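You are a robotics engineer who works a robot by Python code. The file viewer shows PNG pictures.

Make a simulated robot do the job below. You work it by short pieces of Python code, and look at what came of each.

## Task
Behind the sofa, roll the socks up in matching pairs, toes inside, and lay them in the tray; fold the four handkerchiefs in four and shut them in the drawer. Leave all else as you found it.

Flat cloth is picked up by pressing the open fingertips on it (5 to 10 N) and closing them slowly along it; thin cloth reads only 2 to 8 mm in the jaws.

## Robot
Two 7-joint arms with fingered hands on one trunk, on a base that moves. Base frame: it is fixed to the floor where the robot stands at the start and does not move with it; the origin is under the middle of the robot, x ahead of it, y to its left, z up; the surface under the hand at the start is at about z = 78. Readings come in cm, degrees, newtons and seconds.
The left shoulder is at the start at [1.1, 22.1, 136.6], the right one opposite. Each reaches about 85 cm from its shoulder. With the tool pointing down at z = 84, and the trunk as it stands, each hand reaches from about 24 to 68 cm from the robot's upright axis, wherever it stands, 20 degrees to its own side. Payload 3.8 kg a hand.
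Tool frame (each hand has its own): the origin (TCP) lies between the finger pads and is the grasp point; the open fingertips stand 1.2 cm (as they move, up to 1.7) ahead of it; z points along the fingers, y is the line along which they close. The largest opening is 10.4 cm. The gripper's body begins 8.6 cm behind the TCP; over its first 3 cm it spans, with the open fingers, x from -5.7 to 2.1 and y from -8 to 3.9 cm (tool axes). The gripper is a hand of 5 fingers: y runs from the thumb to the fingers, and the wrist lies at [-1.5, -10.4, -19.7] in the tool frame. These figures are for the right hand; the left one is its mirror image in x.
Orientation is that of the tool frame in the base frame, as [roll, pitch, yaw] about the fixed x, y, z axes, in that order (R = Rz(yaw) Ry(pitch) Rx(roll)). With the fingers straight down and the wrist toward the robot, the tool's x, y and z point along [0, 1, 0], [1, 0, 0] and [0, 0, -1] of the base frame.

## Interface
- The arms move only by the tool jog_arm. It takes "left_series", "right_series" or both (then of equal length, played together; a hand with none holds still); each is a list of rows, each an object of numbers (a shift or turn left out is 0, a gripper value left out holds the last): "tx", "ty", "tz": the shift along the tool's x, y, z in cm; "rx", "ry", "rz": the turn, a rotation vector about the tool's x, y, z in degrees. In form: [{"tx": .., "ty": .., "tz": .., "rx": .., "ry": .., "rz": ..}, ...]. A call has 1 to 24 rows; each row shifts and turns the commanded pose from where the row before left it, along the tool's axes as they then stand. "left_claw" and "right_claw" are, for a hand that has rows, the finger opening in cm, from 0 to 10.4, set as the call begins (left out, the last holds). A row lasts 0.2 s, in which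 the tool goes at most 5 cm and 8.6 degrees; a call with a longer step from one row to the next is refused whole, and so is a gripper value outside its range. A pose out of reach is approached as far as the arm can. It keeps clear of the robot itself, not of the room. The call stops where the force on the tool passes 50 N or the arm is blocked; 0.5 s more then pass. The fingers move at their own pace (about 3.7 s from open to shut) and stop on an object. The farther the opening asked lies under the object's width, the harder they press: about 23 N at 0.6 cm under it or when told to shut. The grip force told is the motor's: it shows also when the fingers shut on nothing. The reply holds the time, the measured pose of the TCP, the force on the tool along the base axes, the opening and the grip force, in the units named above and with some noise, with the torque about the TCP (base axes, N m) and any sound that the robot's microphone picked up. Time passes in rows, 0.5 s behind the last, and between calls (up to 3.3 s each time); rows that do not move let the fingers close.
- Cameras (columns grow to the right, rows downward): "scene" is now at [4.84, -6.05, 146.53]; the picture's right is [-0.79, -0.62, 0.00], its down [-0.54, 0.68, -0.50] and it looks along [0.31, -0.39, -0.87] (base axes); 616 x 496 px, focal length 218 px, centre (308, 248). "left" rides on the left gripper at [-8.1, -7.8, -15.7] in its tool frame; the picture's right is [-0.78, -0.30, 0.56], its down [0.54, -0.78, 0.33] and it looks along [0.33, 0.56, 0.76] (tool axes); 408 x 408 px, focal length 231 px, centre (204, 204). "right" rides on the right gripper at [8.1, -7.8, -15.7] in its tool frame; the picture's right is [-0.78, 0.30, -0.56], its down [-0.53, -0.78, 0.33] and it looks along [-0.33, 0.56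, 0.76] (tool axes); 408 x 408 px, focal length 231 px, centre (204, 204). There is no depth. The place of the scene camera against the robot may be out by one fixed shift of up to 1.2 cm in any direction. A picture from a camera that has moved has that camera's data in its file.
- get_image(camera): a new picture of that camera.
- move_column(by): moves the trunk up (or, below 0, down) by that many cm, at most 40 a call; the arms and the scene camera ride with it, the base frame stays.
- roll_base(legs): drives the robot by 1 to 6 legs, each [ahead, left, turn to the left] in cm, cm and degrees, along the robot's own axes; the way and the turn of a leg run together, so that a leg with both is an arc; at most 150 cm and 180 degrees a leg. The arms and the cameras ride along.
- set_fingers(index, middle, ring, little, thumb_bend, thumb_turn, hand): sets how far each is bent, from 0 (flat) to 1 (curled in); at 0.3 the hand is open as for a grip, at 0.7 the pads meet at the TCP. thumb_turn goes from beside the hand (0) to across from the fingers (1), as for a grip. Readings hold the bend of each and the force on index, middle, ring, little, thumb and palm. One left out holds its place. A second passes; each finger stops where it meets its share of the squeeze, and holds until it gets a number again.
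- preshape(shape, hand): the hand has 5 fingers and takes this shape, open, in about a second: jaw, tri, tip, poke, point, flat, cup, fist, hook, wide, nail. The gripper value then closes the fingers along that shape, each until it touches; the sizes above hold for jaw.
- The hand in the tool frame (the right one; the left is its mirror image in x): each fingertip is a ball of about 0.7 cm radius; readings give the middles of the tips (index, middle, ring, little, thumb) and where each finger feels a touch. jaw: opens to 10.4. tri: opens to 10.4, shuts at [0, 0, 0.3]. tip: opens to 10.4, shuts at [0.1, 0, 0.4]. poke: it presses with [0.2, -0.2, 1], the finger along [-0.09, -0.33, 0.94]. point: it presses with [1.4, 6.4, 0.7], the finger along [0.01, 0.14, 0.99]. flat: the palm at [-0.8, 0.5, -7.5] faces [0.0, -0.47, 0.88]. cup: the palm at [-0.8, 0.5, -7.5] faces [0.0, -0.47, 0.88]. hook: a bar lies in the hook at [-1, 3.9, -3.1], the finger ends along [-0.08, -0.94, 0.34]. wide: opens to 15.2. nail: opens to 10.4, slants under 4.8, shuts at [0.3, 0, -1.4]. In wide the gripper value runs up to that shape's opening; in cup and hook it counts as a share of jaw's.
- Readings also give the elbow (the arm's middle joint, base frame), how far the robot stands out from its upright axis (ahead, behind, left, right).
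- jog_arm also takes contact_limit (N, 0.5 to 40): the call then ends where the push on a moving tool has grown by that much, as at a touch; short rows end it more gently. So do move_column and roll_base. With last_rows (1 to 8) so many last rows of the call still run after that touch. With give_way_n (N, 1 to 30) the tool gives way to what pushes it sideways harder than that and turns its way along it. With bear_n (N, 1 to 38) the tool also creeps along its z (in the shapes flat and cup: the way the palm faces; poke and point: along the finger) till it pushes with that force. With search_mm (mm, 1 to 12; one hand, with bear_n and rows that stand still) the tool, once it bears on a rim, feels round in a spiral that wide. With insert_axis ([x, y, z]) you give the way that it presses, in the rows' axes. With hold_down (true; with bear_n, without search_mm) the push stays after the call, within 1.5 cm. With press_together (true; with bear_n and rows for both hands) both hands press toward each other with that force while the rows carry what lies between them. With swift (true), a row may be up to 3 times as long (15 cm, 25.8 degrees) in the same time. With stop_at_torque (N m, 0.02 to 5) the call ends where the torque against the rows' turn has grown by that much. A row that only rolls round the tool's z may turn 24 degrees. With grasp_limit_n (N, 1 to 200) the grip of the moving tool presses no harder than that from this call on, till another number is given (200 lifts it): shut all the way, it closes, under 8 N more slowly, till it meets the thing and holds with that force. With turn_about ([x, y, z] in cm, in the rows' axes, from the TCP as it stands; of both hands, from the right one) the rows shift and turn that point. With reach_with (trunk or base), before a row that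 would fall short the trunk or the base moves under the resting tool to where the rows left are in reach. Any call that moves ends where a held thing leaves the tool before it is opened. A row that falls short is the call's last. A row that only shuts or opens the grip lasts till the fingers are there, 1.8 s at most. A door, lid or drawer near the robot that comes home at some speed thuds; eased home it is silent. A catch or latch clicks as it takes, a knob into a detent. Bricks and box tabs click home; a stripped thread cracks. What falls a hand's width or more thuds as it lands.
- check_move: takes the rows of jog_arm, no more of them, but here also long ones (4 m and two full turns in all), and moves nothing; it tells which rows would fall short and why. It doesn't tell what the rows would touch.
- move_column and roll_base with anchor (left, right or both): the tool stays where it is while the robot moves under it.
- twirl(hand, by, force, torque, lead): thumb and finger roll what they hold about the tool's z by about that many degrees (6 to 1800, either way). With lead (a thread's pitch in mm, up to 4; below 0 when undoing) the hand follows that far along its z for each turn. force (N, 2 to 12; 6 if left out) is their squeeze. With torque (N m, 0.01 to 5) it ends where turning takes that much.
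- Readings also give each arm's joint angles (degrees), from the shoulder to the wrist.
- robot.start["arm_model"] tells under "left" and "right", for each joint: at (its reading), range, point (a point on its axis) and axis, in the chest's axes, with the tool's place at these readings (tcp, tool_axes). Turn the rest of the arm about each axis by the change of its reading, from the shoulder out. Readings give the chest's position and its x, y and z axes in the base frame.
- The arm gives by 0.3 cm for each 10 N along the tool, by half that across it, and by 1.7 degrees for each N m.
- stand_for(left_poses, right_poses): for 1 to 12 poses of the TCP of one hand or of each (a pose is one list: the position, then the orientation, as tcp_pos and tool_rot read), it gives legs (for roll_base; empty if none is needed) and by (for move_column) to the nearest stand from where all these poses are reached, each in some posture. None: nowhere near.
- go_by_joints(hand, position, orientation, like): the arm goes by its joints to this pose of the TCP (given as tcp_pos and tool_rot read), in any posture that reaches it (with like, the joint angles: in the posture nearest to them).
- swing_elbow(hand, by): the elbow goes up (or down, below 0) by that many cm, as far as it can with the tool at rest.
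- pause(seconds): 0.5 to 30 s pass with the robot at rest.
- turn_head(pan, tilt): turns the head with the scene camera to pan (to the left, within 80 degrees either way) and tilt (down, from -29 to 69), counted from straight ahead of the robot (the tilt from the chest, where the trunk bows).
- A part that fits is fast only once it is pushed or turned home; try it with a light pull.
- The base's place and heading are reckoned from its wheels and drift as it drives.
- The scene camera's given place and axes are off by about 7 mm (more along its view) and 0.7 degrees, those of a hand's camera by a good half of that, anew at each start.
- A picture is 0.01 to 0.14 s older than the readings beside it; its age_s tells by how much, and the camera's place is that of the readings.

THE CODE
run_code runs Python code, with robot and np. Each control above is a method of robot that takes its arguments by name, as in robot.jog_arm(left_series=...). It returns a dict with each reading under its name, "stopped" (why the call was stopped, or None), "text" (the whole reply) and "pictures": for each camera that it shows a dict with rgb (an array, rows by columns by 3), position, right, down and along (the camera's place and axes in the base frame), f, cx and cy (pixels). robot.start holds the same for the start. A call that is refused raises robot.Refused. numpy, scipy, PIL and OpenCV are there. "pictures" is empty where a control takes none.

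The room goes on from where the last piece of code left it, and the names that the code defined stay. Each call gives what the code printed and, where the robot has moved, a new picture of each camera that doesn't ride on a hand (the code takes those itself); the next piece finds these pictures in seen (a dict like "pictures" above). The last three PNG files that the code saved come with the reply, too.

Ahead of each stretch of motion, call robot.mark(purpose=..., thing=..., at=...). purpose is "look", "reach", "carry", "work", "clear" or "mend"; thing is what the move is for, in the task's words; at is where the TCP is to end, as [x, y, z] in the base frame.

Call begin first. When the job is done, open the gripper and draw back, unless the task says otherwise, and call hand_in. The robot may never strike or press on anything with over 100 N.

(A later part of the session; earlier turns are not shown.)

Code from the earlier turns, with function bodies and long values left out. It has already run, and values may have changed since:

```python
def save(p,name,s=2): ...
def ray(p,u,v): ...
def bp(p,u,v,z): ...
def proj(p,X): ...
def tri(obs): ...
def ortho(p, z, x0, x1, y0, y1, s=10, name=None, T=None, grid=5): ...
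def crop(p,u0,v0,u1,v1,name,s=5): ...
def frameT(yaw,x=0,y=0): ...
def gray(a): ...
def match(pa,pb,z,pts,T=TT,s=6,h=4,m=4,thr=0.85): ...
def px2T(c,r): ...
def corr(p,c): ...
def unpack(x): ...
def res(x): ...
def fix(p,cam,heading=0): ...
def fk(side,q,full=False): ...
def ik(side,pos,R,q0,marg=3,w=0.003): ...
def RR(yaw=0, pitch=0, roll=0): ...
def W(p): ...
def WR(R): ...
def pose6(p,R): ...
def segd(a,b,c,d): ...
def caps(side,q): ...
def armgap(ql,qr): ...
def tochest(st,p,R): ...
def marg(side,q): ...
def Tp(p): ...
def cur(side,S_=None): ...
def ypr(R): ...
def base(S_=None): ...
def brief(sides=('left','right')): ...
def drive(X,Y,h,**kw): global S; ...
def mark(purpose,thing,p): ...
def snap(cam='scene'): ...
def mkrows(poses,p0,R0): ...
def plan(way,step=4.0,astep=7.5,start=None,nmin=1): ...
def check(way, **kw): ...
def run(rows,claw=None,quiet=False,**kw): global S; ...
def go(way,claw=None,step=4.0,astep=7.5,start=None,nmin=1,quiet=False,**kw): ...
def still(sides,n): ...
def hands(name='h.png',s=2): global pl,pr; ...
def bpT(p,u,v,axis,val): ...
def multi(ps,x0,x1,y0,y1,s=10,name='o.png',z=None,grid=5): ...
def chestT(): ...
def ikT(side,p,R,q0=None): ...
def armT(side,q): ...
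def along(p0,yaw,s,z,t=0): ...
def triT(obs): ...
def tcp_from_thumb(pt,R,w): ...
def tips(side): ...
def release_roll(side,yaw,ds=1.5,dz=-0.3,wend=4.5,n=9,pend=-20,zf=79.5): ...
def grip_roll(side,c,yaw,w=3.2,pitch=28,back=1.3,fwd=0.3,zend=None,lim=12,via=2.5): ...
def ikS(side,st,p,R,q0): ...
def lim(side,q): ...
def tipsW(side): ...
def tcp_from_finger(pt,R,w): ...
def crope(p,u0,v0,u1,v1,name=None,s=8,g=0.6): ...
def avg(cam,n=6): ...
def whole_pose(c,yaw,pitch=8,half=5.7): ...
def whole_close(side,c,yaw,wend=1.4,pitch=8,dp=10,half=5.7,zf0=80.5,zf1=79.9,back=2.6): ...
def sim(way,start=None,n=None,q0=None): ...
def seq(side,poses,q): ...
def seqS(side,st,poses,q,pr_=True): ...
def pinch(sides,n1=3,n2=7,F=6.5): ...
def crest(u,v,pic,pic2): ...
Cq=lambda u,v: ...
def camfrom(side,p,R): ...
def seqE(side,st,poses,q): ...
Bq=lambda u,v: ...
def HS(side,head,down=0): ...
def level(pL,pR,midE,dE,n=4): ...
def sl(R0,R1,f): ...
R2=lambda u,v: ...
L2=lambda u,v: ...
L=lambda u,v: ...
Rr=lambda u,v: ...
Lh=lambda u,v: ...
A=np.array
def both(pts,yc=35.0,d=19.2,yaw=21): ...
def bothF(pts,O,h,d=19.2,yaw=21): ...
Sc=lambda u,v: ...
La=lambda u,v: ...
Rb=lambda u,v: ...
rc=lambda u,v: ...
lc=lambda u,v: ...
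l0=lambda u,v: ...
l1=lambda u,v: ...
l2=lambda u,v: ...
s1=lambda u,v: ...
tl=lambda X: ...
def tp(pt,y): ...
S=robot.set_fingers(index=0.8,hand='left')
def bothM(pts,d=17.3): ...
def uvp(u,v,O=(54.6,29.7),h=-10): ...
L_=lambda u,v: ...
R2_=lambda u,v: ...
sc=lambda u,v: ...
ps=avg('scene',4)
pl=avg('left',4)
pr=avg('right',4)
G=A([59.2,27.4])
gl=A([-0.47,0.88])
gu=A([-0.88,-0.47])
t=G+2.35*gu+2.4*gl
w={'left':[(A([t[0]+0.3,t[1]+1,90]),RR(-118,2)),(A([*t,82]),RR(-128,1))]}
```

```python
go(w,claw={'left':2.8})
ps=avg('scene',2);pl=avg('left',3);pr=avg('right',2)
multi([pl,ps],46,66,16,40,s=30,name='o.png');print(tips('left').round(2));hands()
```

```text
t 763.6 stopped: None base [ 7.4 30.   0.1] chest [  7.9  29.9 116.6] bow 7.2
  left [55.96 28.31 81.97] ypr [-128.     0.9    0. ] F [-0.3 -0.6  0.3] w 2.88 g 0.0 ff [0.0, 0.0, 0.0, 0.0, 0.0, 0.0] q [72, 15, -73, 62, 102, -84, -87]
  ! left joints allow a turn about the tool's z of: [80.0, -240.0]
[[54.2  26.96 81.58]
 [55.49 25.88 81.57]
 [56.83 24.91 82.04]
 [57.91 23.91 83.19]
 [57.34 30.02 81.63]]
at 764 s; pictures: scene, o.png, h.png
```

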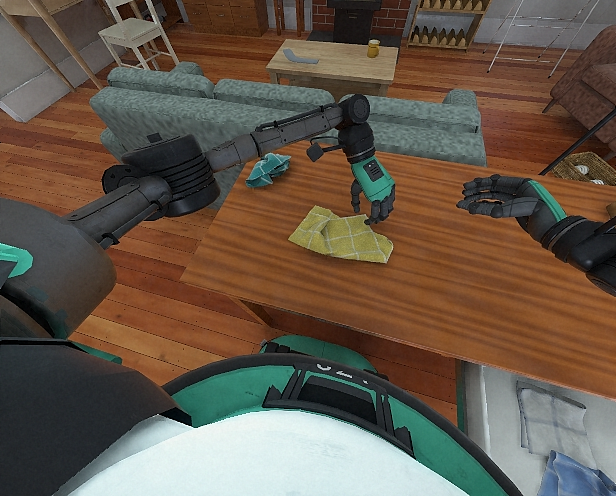

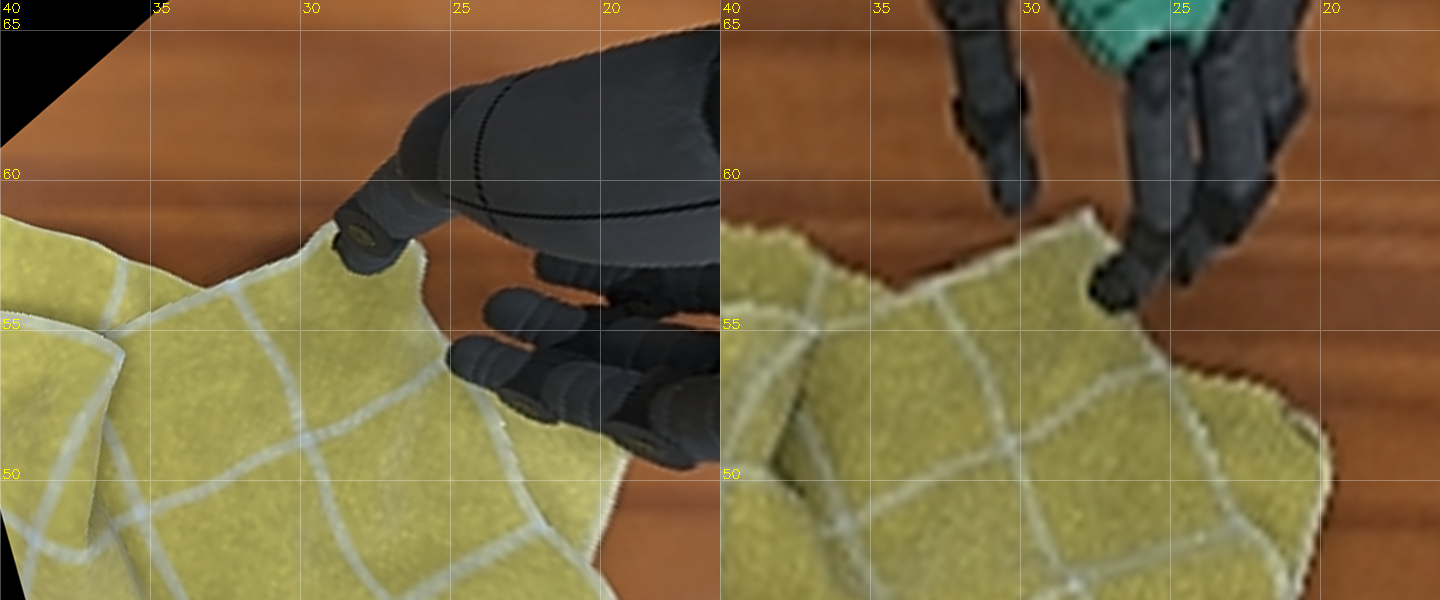

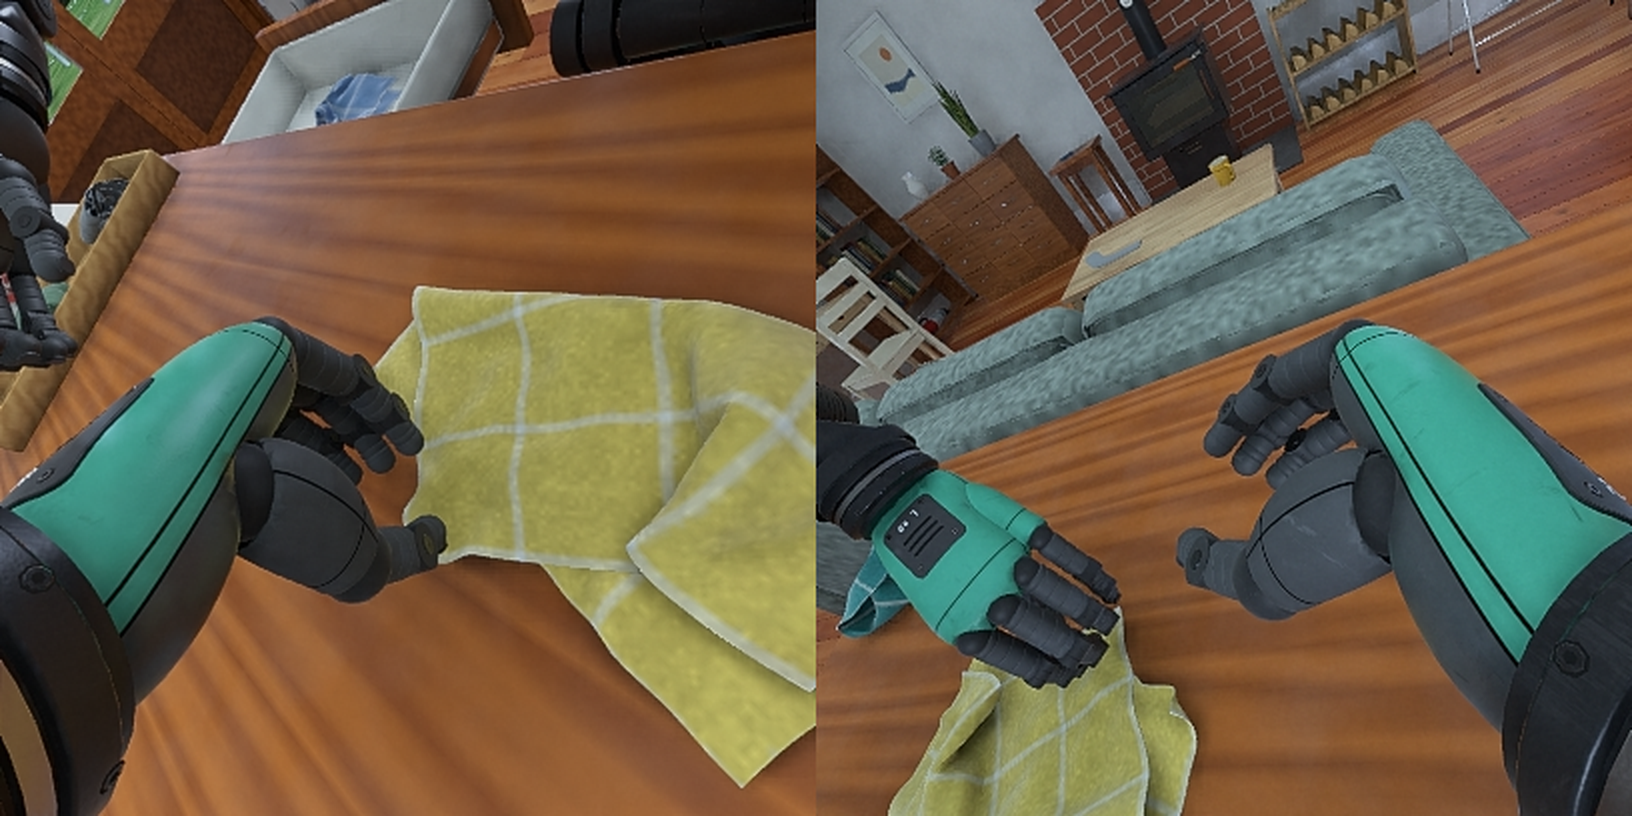

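```python
go({'left':[((55.8,28.4,79.8),RR(-128,1))]},claw={'left':2.5},quiet=True,grasp_limit_n=15)
mark('work','yellow handkerchief, corner',(55.8,28.4,79))
pinch(['left'],F=5,n2=7)
print(S['left_fingertips'])
go({'left':[((55.5,28.6,83.5),RR(-126,1))]},step=1.3,grasp_limit_n=13)
print(S['left_fingertips'])
ps=snap('scene');hands()
```

```text
contact z [np.float64(79.2)]
t 768.2 stopped: None base [ 7.4 30.   0.1] chest [  7.9  29.9 116.6] bow 7.2
  left [55.84 28.39 79.09] ypr [-128.    1.    0.] F [-0.6  0.3  4.3] w 0.0 g 14.8 ff [0.0, 0.0, 0.0, 0.0, 0.0, 0.0] q [70, 14, -73, 59, 100, -82, -90]
  ! left joints allow a turn about the tool's z of: [40.0, -260.0]
[[-0.91, -0.24, 0.28], [1.2, 0.1, 0.36], [2.75, -0.04, 0.06], [4.32, 0.23, -1.2], [0.01, -0.32, 0.2]]
t 769.4 stopped: None base [ 7.4 30.   0.1] chest [  7.9  29.9 116.6] bow 7.2
  left [55.46 28.67 83.25] ypr [-1.259e+02  1.200e+00 -1.000e-01] F [-0.2 -0.5 -0.1] w 0.0 g 12.9 ff [0.0, 0.0, 0.0, 0.1, 0.1, 0.1] q [71, 17, -71, 67, 101, -84, -83]
  ! left joints allow a turn about the tool's z of: [90.0, -240.0]
[[-0.94, -0.07, 0.3], [1.21, 0.26, 0.4], [2.75, -0.04, 0.06], [4.32, 0.23, -1.2], [0.07, -0.18, 0.05]]
at 770 s; pictures: scene, h.png
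```

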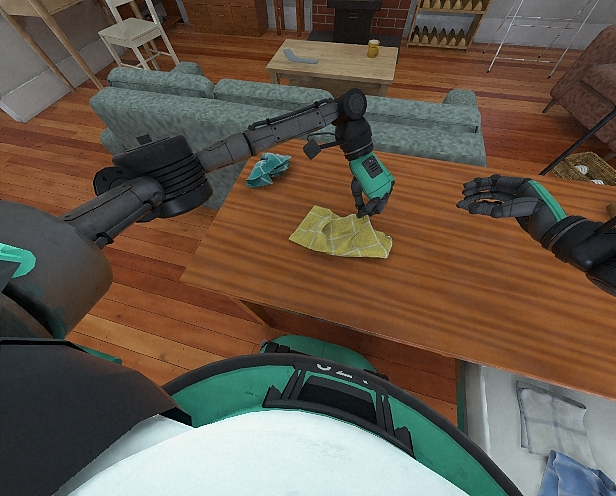

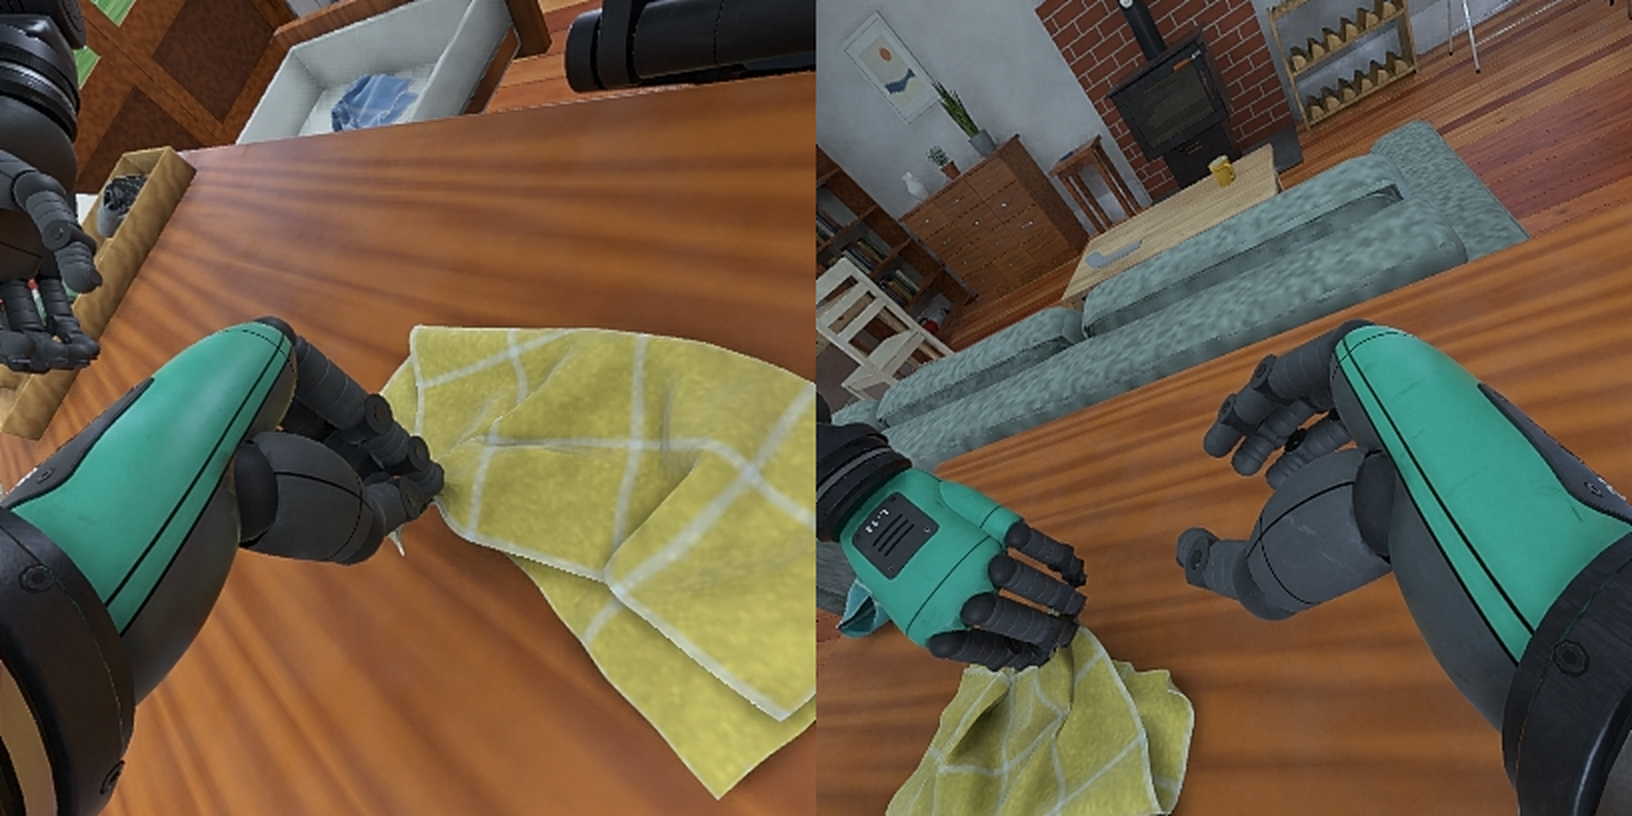

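```python
w={'left':[(A([51,26.5,85.3]),RR(-138,1)),(A([46.8,24.2,85]),RR(-152,1))]}
Q=sim(w,n=3)
mark('mend','yellow handkerchief (square up the first fold)',(49.9,21.5,80))
pR,R_=cur('right');w['right']=[(pR+A([0,-2,0]),R_),(pR+A([0,-4,0]),R_)]
go(w,step=1.3,astep=4)
print(S['left_fingertips'])
ps=snap('scene');hands();multi([pl,ps],36,64,12,50,s=20,name='o.png')
```

```text
0 l [53. 27. 85.] e0.0 28j6 [ 72  17 -72  71 102 -87 -83] gap 11.2
 3 l [47. 24. 85.] e0.0 22j6 [ 72  12 -75  76 102 -93 -90] gap 8.8
 3 l [47. 24. 85.] e0.0 22j6 [ 72  12 -75  76 102 -93 -90] gap 8.8
t 771.9 stopped: None base [ 7.4 30.   0.1] chest [  7.9  29.9 116.6] bow 7.2
  left [46.76 24.11 84.93] ypr [-1.519e+02  1.000e+00  1.000e-01] F [-0.1 -0.7  0. ] w 0.0 g 13.1 ff [0.1, 0.0, 0.2, 0.0, 0.0, 0.0] q [72, 12, -75, 76, 102, -93, -89]
  right [56.14  6.19 93.01] ypr [-18.2   0.1  64.6] F [0.6 0.2 0.5] w 3.17 g 0.1 ff [0.1, 0.0, 0.1, 0.0, 0.1, 0.0] q [-29, 85, 9, 120, 28, 1, 118]
  ! left joints allow a turn about the tool's z of: [100.0, -170.0]
  ! right joints allow a turn about the tool's z of: [0.0, -340.0]
[[-0.71, 0.03, 0.31], [1.21, 0.26, 0.4], [2.75, -0.04, 0.06], [4.32, 0.23, -1.2], [0.21, -0.34, 0.13]]
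at 772 s; pictures: scene, h.png, o.png
```

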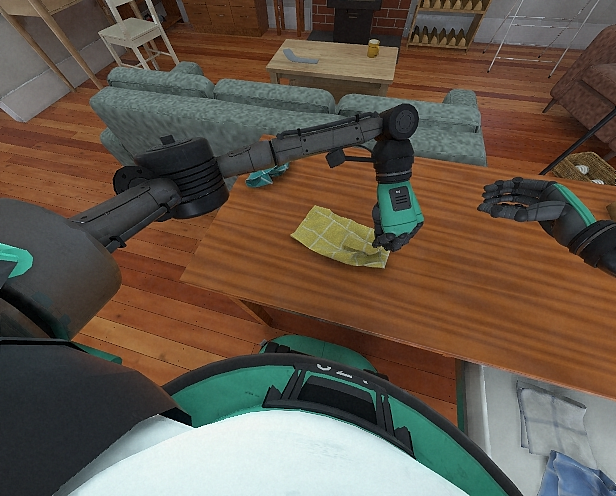

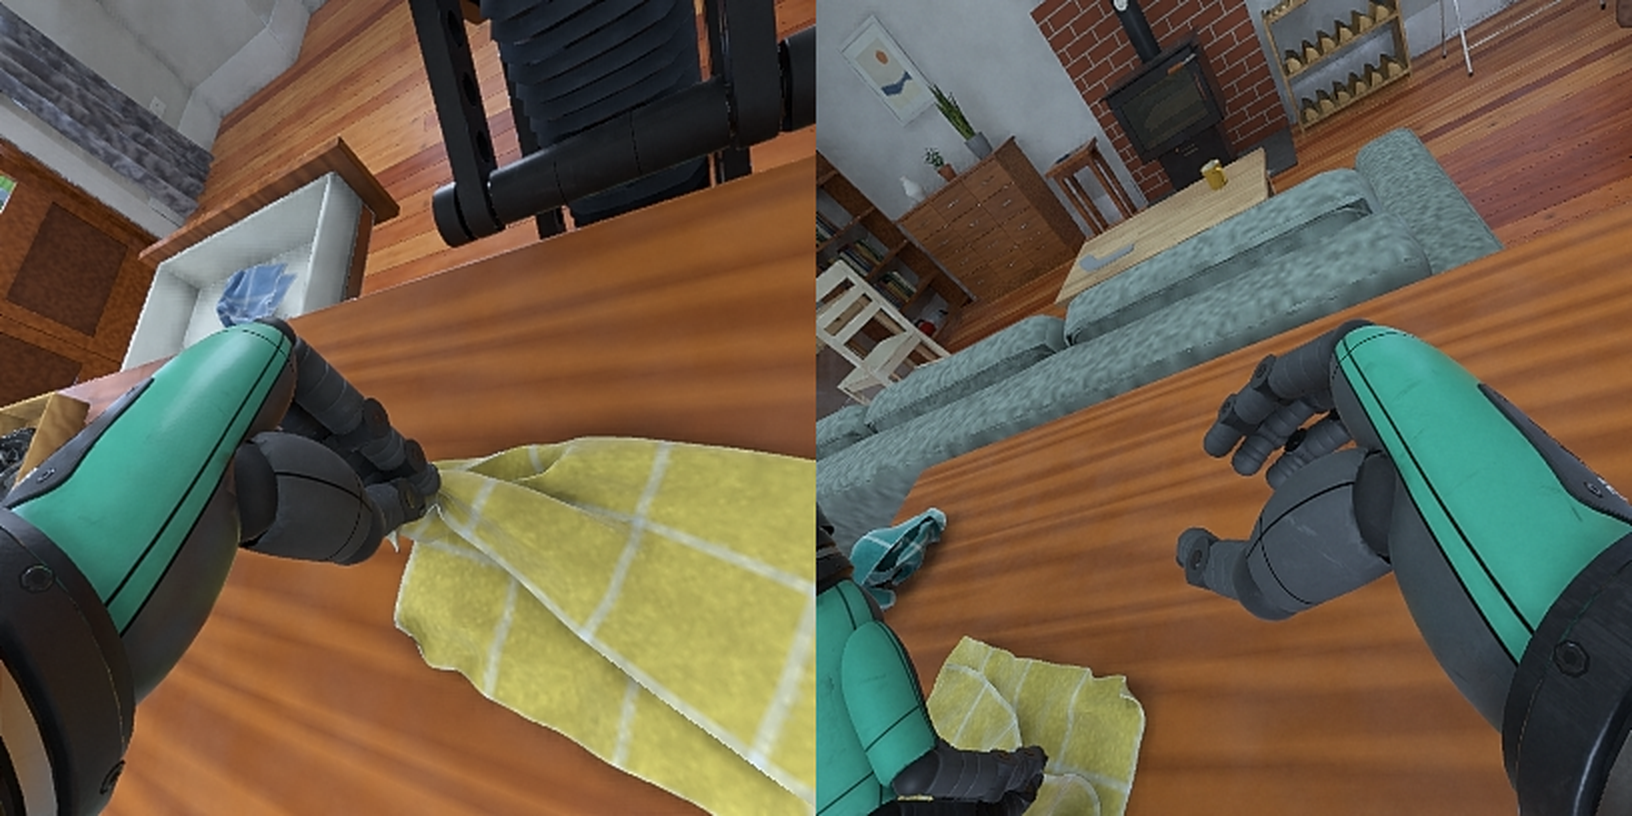

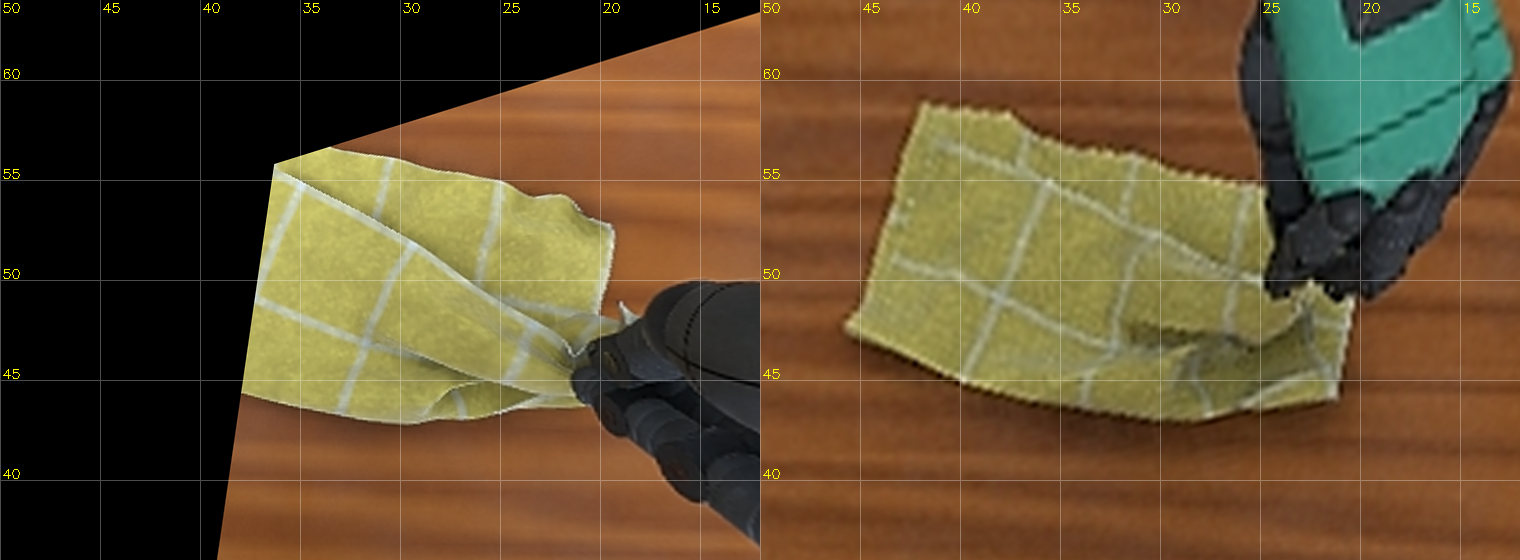

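```python
w={'left':[(A([42.6,26.3,84.2]),RR(-160,1)),(A([43.0,25.6,83.6]),RR(-162,1)),(A([47.5,23.4,83]),RR(-165,1)),(A([51,22.6,81.0]),RR(-167,0))]}
Q=sim(w,n=2)
go(w,step=1.0,astep=4)
print(S['left_fingertips'])
ps=snap('scene');hands();multi([pl,ps],36,64,12,50,s=20,name='o.png')
```

```text
0 l [43. 26. 84.] e0.0 21j6 [ 70  17 -77  87 102 -94 -90] gap 15.7
 2 l [48. 23. 83.] e0.0 16j6 [  74    4  -78   64  101  -99 -105] gap 11.1
 3 l [51. 23. 81.] e0.0 15j6 [  75   -4  -80   47   99 -100 -115] gap 10.1
t 775.3 stopped: None base [ 7.4 30.   0.1] chest [  8.   29.9 116.6] bow 7.3
  left [51.04 22.67 80.99] ypr [-1.672e+02 -1.000e-01 -2.000e-01] F [ 0.1 -0.7  0.1] w 0.0 g 12.9 ff [0.0, 0.0, 0.0, 0.1, 0.0, 0.0] q [77, -4, -84, 47, 103, -99, -116]
  ! left joints allow a turn about the tool's z of: [60.0, -270.0]
[[-0.66, -0.09, 0.37], [1.19, 0.18, 0.46], [2.75, -0.04, 0.06], [4.32, 0.23, -1.2], [0.21, -0.34, 0.13]]
at 775 s; pictures: scene, h.png, o.png
```

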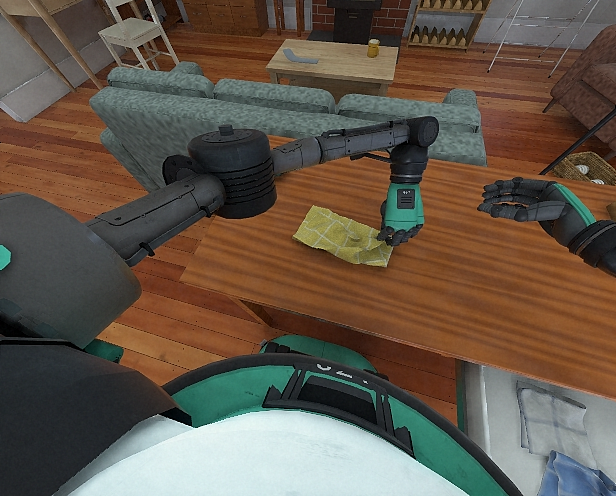

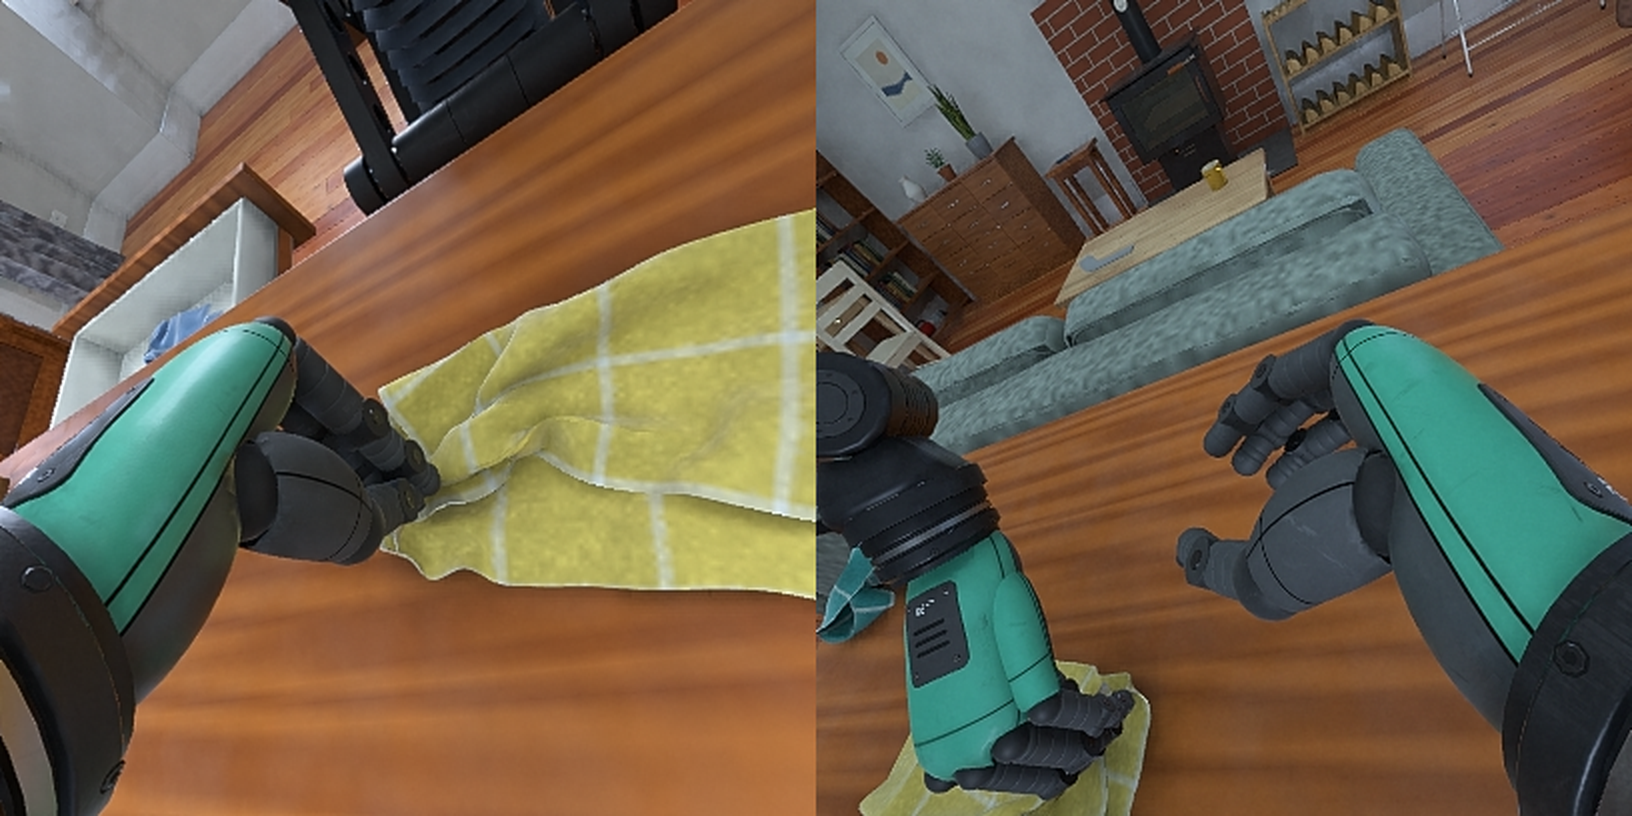

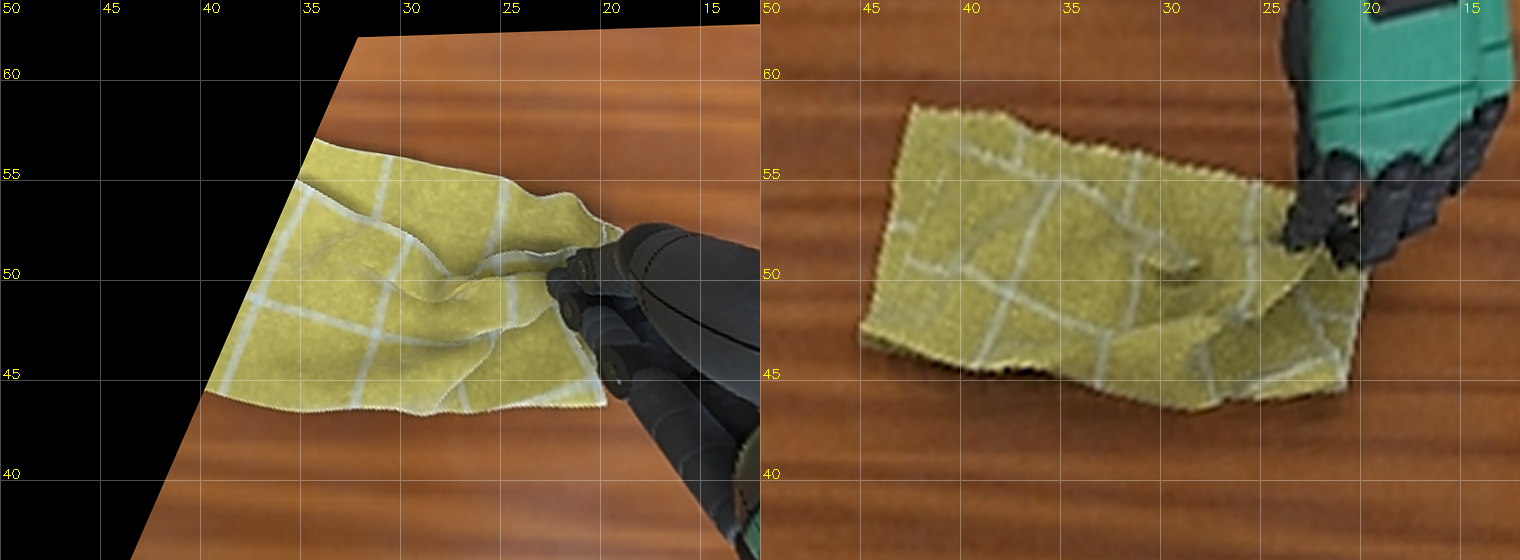

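```python
w={'left':[(A([49,28,92]),RR(-150,2)),(A([51,33,104]),RR(-110,5)),(A([55,35,114]),RR(-60,15))],'right':[(A([56,8,93]),HS('right',70,25)),(A([55,10,93.5]),HS('right',65,25)),(A([54,13,94]),HS('right',58,25))]}
Q=sim(w,n=3)
mark('mend','yellow handkerchief (spread it afresh)',(55,35,114))
go(w,step=2.8,astep=7)
print(S['left_fingertips'])
ps=snap('scene');hands();crop(ps,280,10,480,250,'s.png',5)
```

```text
0 l [50. 25. 85.] e0.0 17j6 [  78    5  -81   62  106  -98 -105] r [56.  7. 93.] e0.0 23j4 [-23  83   3 121  27  -1 118] gap 11.4
 3 l [49. 29. 94.] e0.0 20j6 [ 81  22 -73  83 113 -95 -82] r [56.  8. 93.] e0.0 20j4 [-17  78  -1 124  25  -7 116] gap 14.4
 6 l [ 50.  32. 101.] e0.0 27j6 [ 84  33 -67  92 116 -88 -63] r [55.  9. 93.] e0.0 17j4 [-19  73   2 127  23 -13 116] gap 18.1
 9 l [ 52.  33. 106.] e0.0 36j6 [ 87  41 -63  99 115 -79 -44] r [55. 10. 94.] e0.0 13j4 [-18  68   1 131  19 -20 116] gap 21.3
12 l [ 53.  35. 110.] e0.0 38j4 [ 90  48 -61 106 110 -69 -24] r [54. 12. 94.] e0.0 10j4 [-17  62  -1 134  15 -26 116] gap 24.1
15 l [ 55.  35. 114.] e0.0 32j4 [ 94  52 -62 112  97 -62   1] r [54. 13. 94.] e0.0 7j4 [-14  56  -4 137  10 -33 116] gap 26.1
15 l [ 55.  35. 114.] e0.0 32j4 [ 94  52 -62 112  97 -62   1] r [54. 13. 94.] e0.0 7j4 [-14  56  -4 137  10 -33 116] gap 26.1
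t 779.4 stopped: None base [ 7.4 30.   0.1] chest [  7.9  29.9 116.6] bow 7.2
  left [ 55.02  35.08 114.04] ypr [-60.1  15.2   0.1] F [ 0.1 -0.9 -0.3] w 0.0 g 12.5 ff [0.0, 0.0, 0.0, 0.0, 0.0, 0.0] q [94, 53, -62, 112, 98, -62, 1]
  right [53.86 12.99 94.05] ypr [-31.5  -0.1  65. ] F [ 0.5 -0.5 -0.3] w 3.17 g 0.1 ff [0.0, 0.0, 0.0, 0.0, 0.0, 0.0] q [-15, 56, -3, 137, 11, -32, 114]
  ! left joints allow a turn about the tool's z of: [160.0, -200.0]
  ! right joints allow a turn about the tool's z of: [110.0, -340.0]
[[-0.67, 0.01, 0.32], [1.26, 0.18, 0.36], [2.75, -0.04, 0.06], [4.32, 0.23, -1.2], [0.22, -0.25, 0.08]]
at 782 s; pictures: scene, h.png, s.png
```

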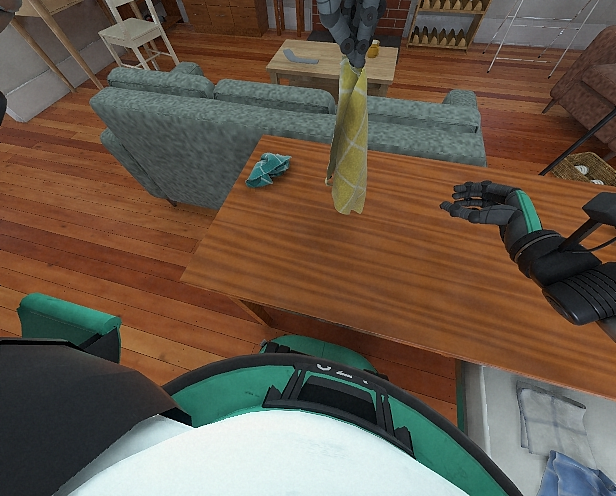

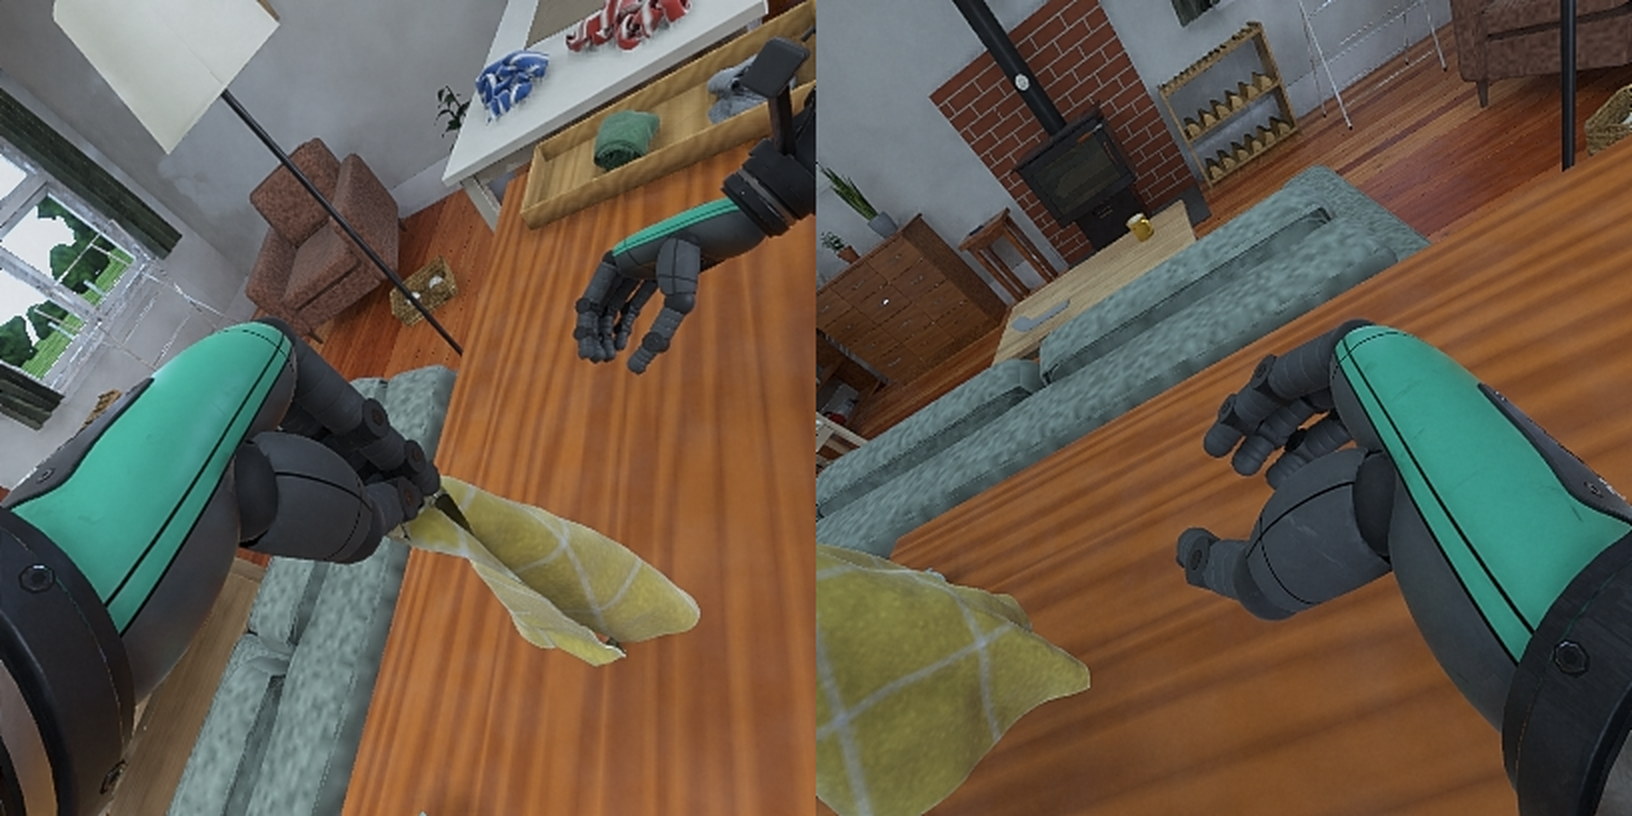

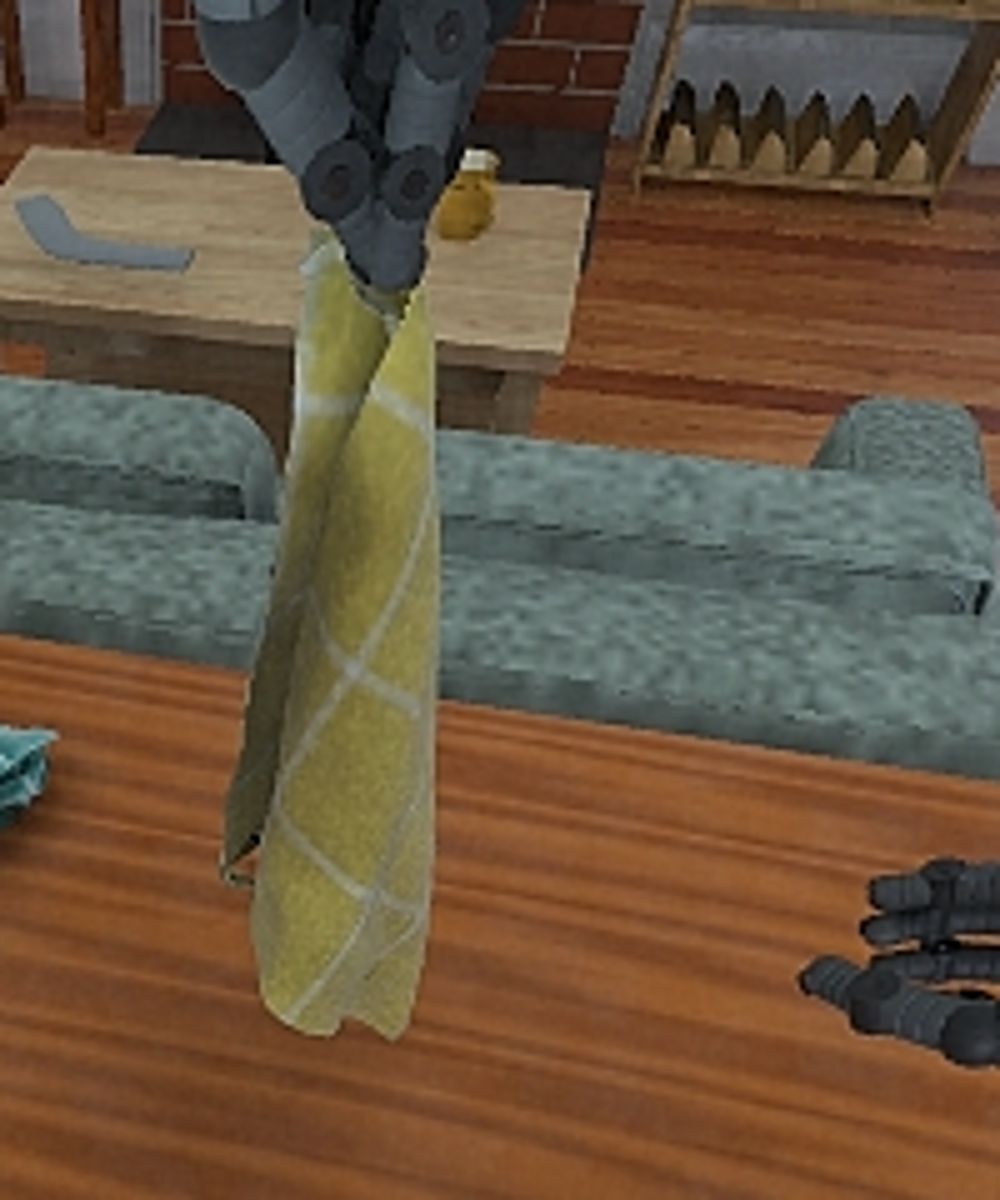

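```python
sc=lambda u,v:(ps,280+u/5,10+v/5);L_=lambda u,v:(pl,u/2,v/2)
print('L',triT([sc(225,872),L_(600,665)]),triT([sc(232,882),L_(625,653)]))
print('lobe',triT([sc(300,1025),L_(697,615)]),'x',triT([sc(352,670),L_(568,538)]),triT([sc(280,810),L_(600,615)]))
crop(pl,210,220,370,350,'l.png',7)
w={'left':[(A([60,33,114]),RR(12,15))],'right':[(A([52,17,93]),HS('right',52,25))]}
Q=sim(w,n=3)
```

```text
L (array([54.92, 38.2 , 90.9 ]), np.float64(3.8)) (array([52.74, 37.42, 92.7 ]), np.float64(4.6))
lobe (array([49.58, 33.51, 88.2 ]), np.float64(3.9)) x (array([ 52.28,  33.86, 103.57]), np.float64(5.2)) (array([53.13, 35.94, 96.44]), np.float64(3.3))
 0 l [ 56.  35. 114.] e0.0 29j4 [ 96  53 -64 115  90 -62  12] r [54. 13. 94.] e0.0 6j4 [-15  54  -4 138   9 -34 114] gap 25.9
 3 l [ 57.  34. 114.] e0.0 25j4 [100  48 -68 119  70 -70  42] r [53. 15. 94.] e0.0 5j4 [-14  49  -7 139   4 -37 114] gap 25.1
 6 l [ 59.  34. 114.] e0.0 27j4 [105  39 -73 117  57 -86  66] r [53. 16. 93.] e0.0 3j4 [-14  45 -10 141  -1 -41 114] gap 21.1
 9 l [ 60.  33. 114.] e0.0 12j6 [ 108   27  -78  108   52 -103   83] r [52. 17. 93.] e0.3 3j4 [-14  40 -13 141  -7 -43 114] gap 20.1
 9 l [ 60.  33. 114.] e0.0 12j6 [ 108   27  -78  108   52 -103   83] r [52. 17. 93.] e0.3 3j4 [-14  40 -13 141  -7 -43 114] gap 20.1
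at 782 s; pictures: l.png
```

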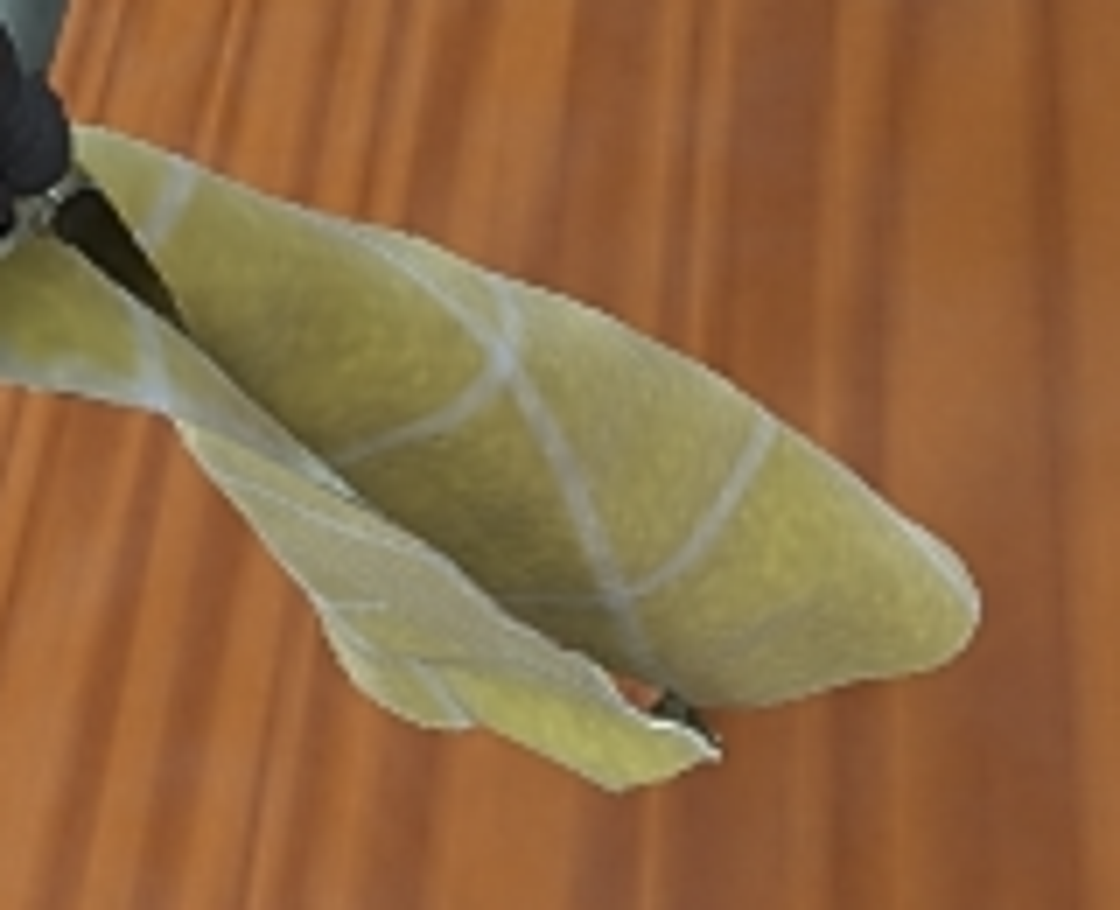

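```python
w={'left':[(A([66,33,114]),RR(-2,15))],'right':[(A([58,21,93]),HS('right',50,25))]}
Q=sim(w,n=4)
mark('reach','yellow handkerchief, second corner',(58,21,93))
go(w,step=2.5,astep=6)
print(S['left_fingertips'])
ps=snap('scene');hands();crop(ps,290,10,450,200,'s.png',6)
```

```text
0 l [ 56.  35. 114.] e0.0 31j4 [ 96  52 -64 113  90 -62  11] r [54. 14. 94.] e0.0 7j4 [-11  53  -7 137   9 -35 114] gap 25.5
 4 l [ 62.  34. 114.] e0.0 35j4 [102  42 -71 109  64 -72  46] r [56. 18. 93.] e0.0 10j4 [  0  40 -19 134  -1 -46 112] gap 21.4
 7 l [ 66.  33. 114.] e0.0 30j6 [105  30 -76  99  52 -85  65] r [58. 21. 93.] e0.0 13j4 [  5  31 -25 131 -10 -51 112] gap 18.4
t 784.5 stopped: None base [ 7.4 30.   0.1] chest [  8.   29.9 116.6] bow 7.3
  left [ 66.05  32.98 113.95] ypr [-1.9 15.  -0.2] F [-0.2 -0.7 -0.3] w 0.0 g 13.1 ff [0.0, 0.0, 0.1, 0.0, 0.0, 0.0] q [106, 30, -77, 99, 53, -84, 65]
  right [58.13 21.01 92.99] ypr [-40.1  -0.2  65.2] F [ 0.4 -0.3  0.1] w 3.17 g 0.0 ff [0.0, 0.0, 0.1, 0.0, 0.0, 0.1] q [5, 31, -25, 131, -10, -51, 112]
  ! left joints allow a turn about the tool's z of: [130.0, -110.0]
  ! right joints allow a turn about the tool's z of: [110.0, -330.0]
[[-0.67, 0.01, 0.32], [1.26, 0.18, 0.36], [2.75, -0.04, 0.06], [4.32, 0.23, -1.2], [0.22, -0.25, 0.08]]
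at 787 s; pictures: scene, h.png, s.png
```

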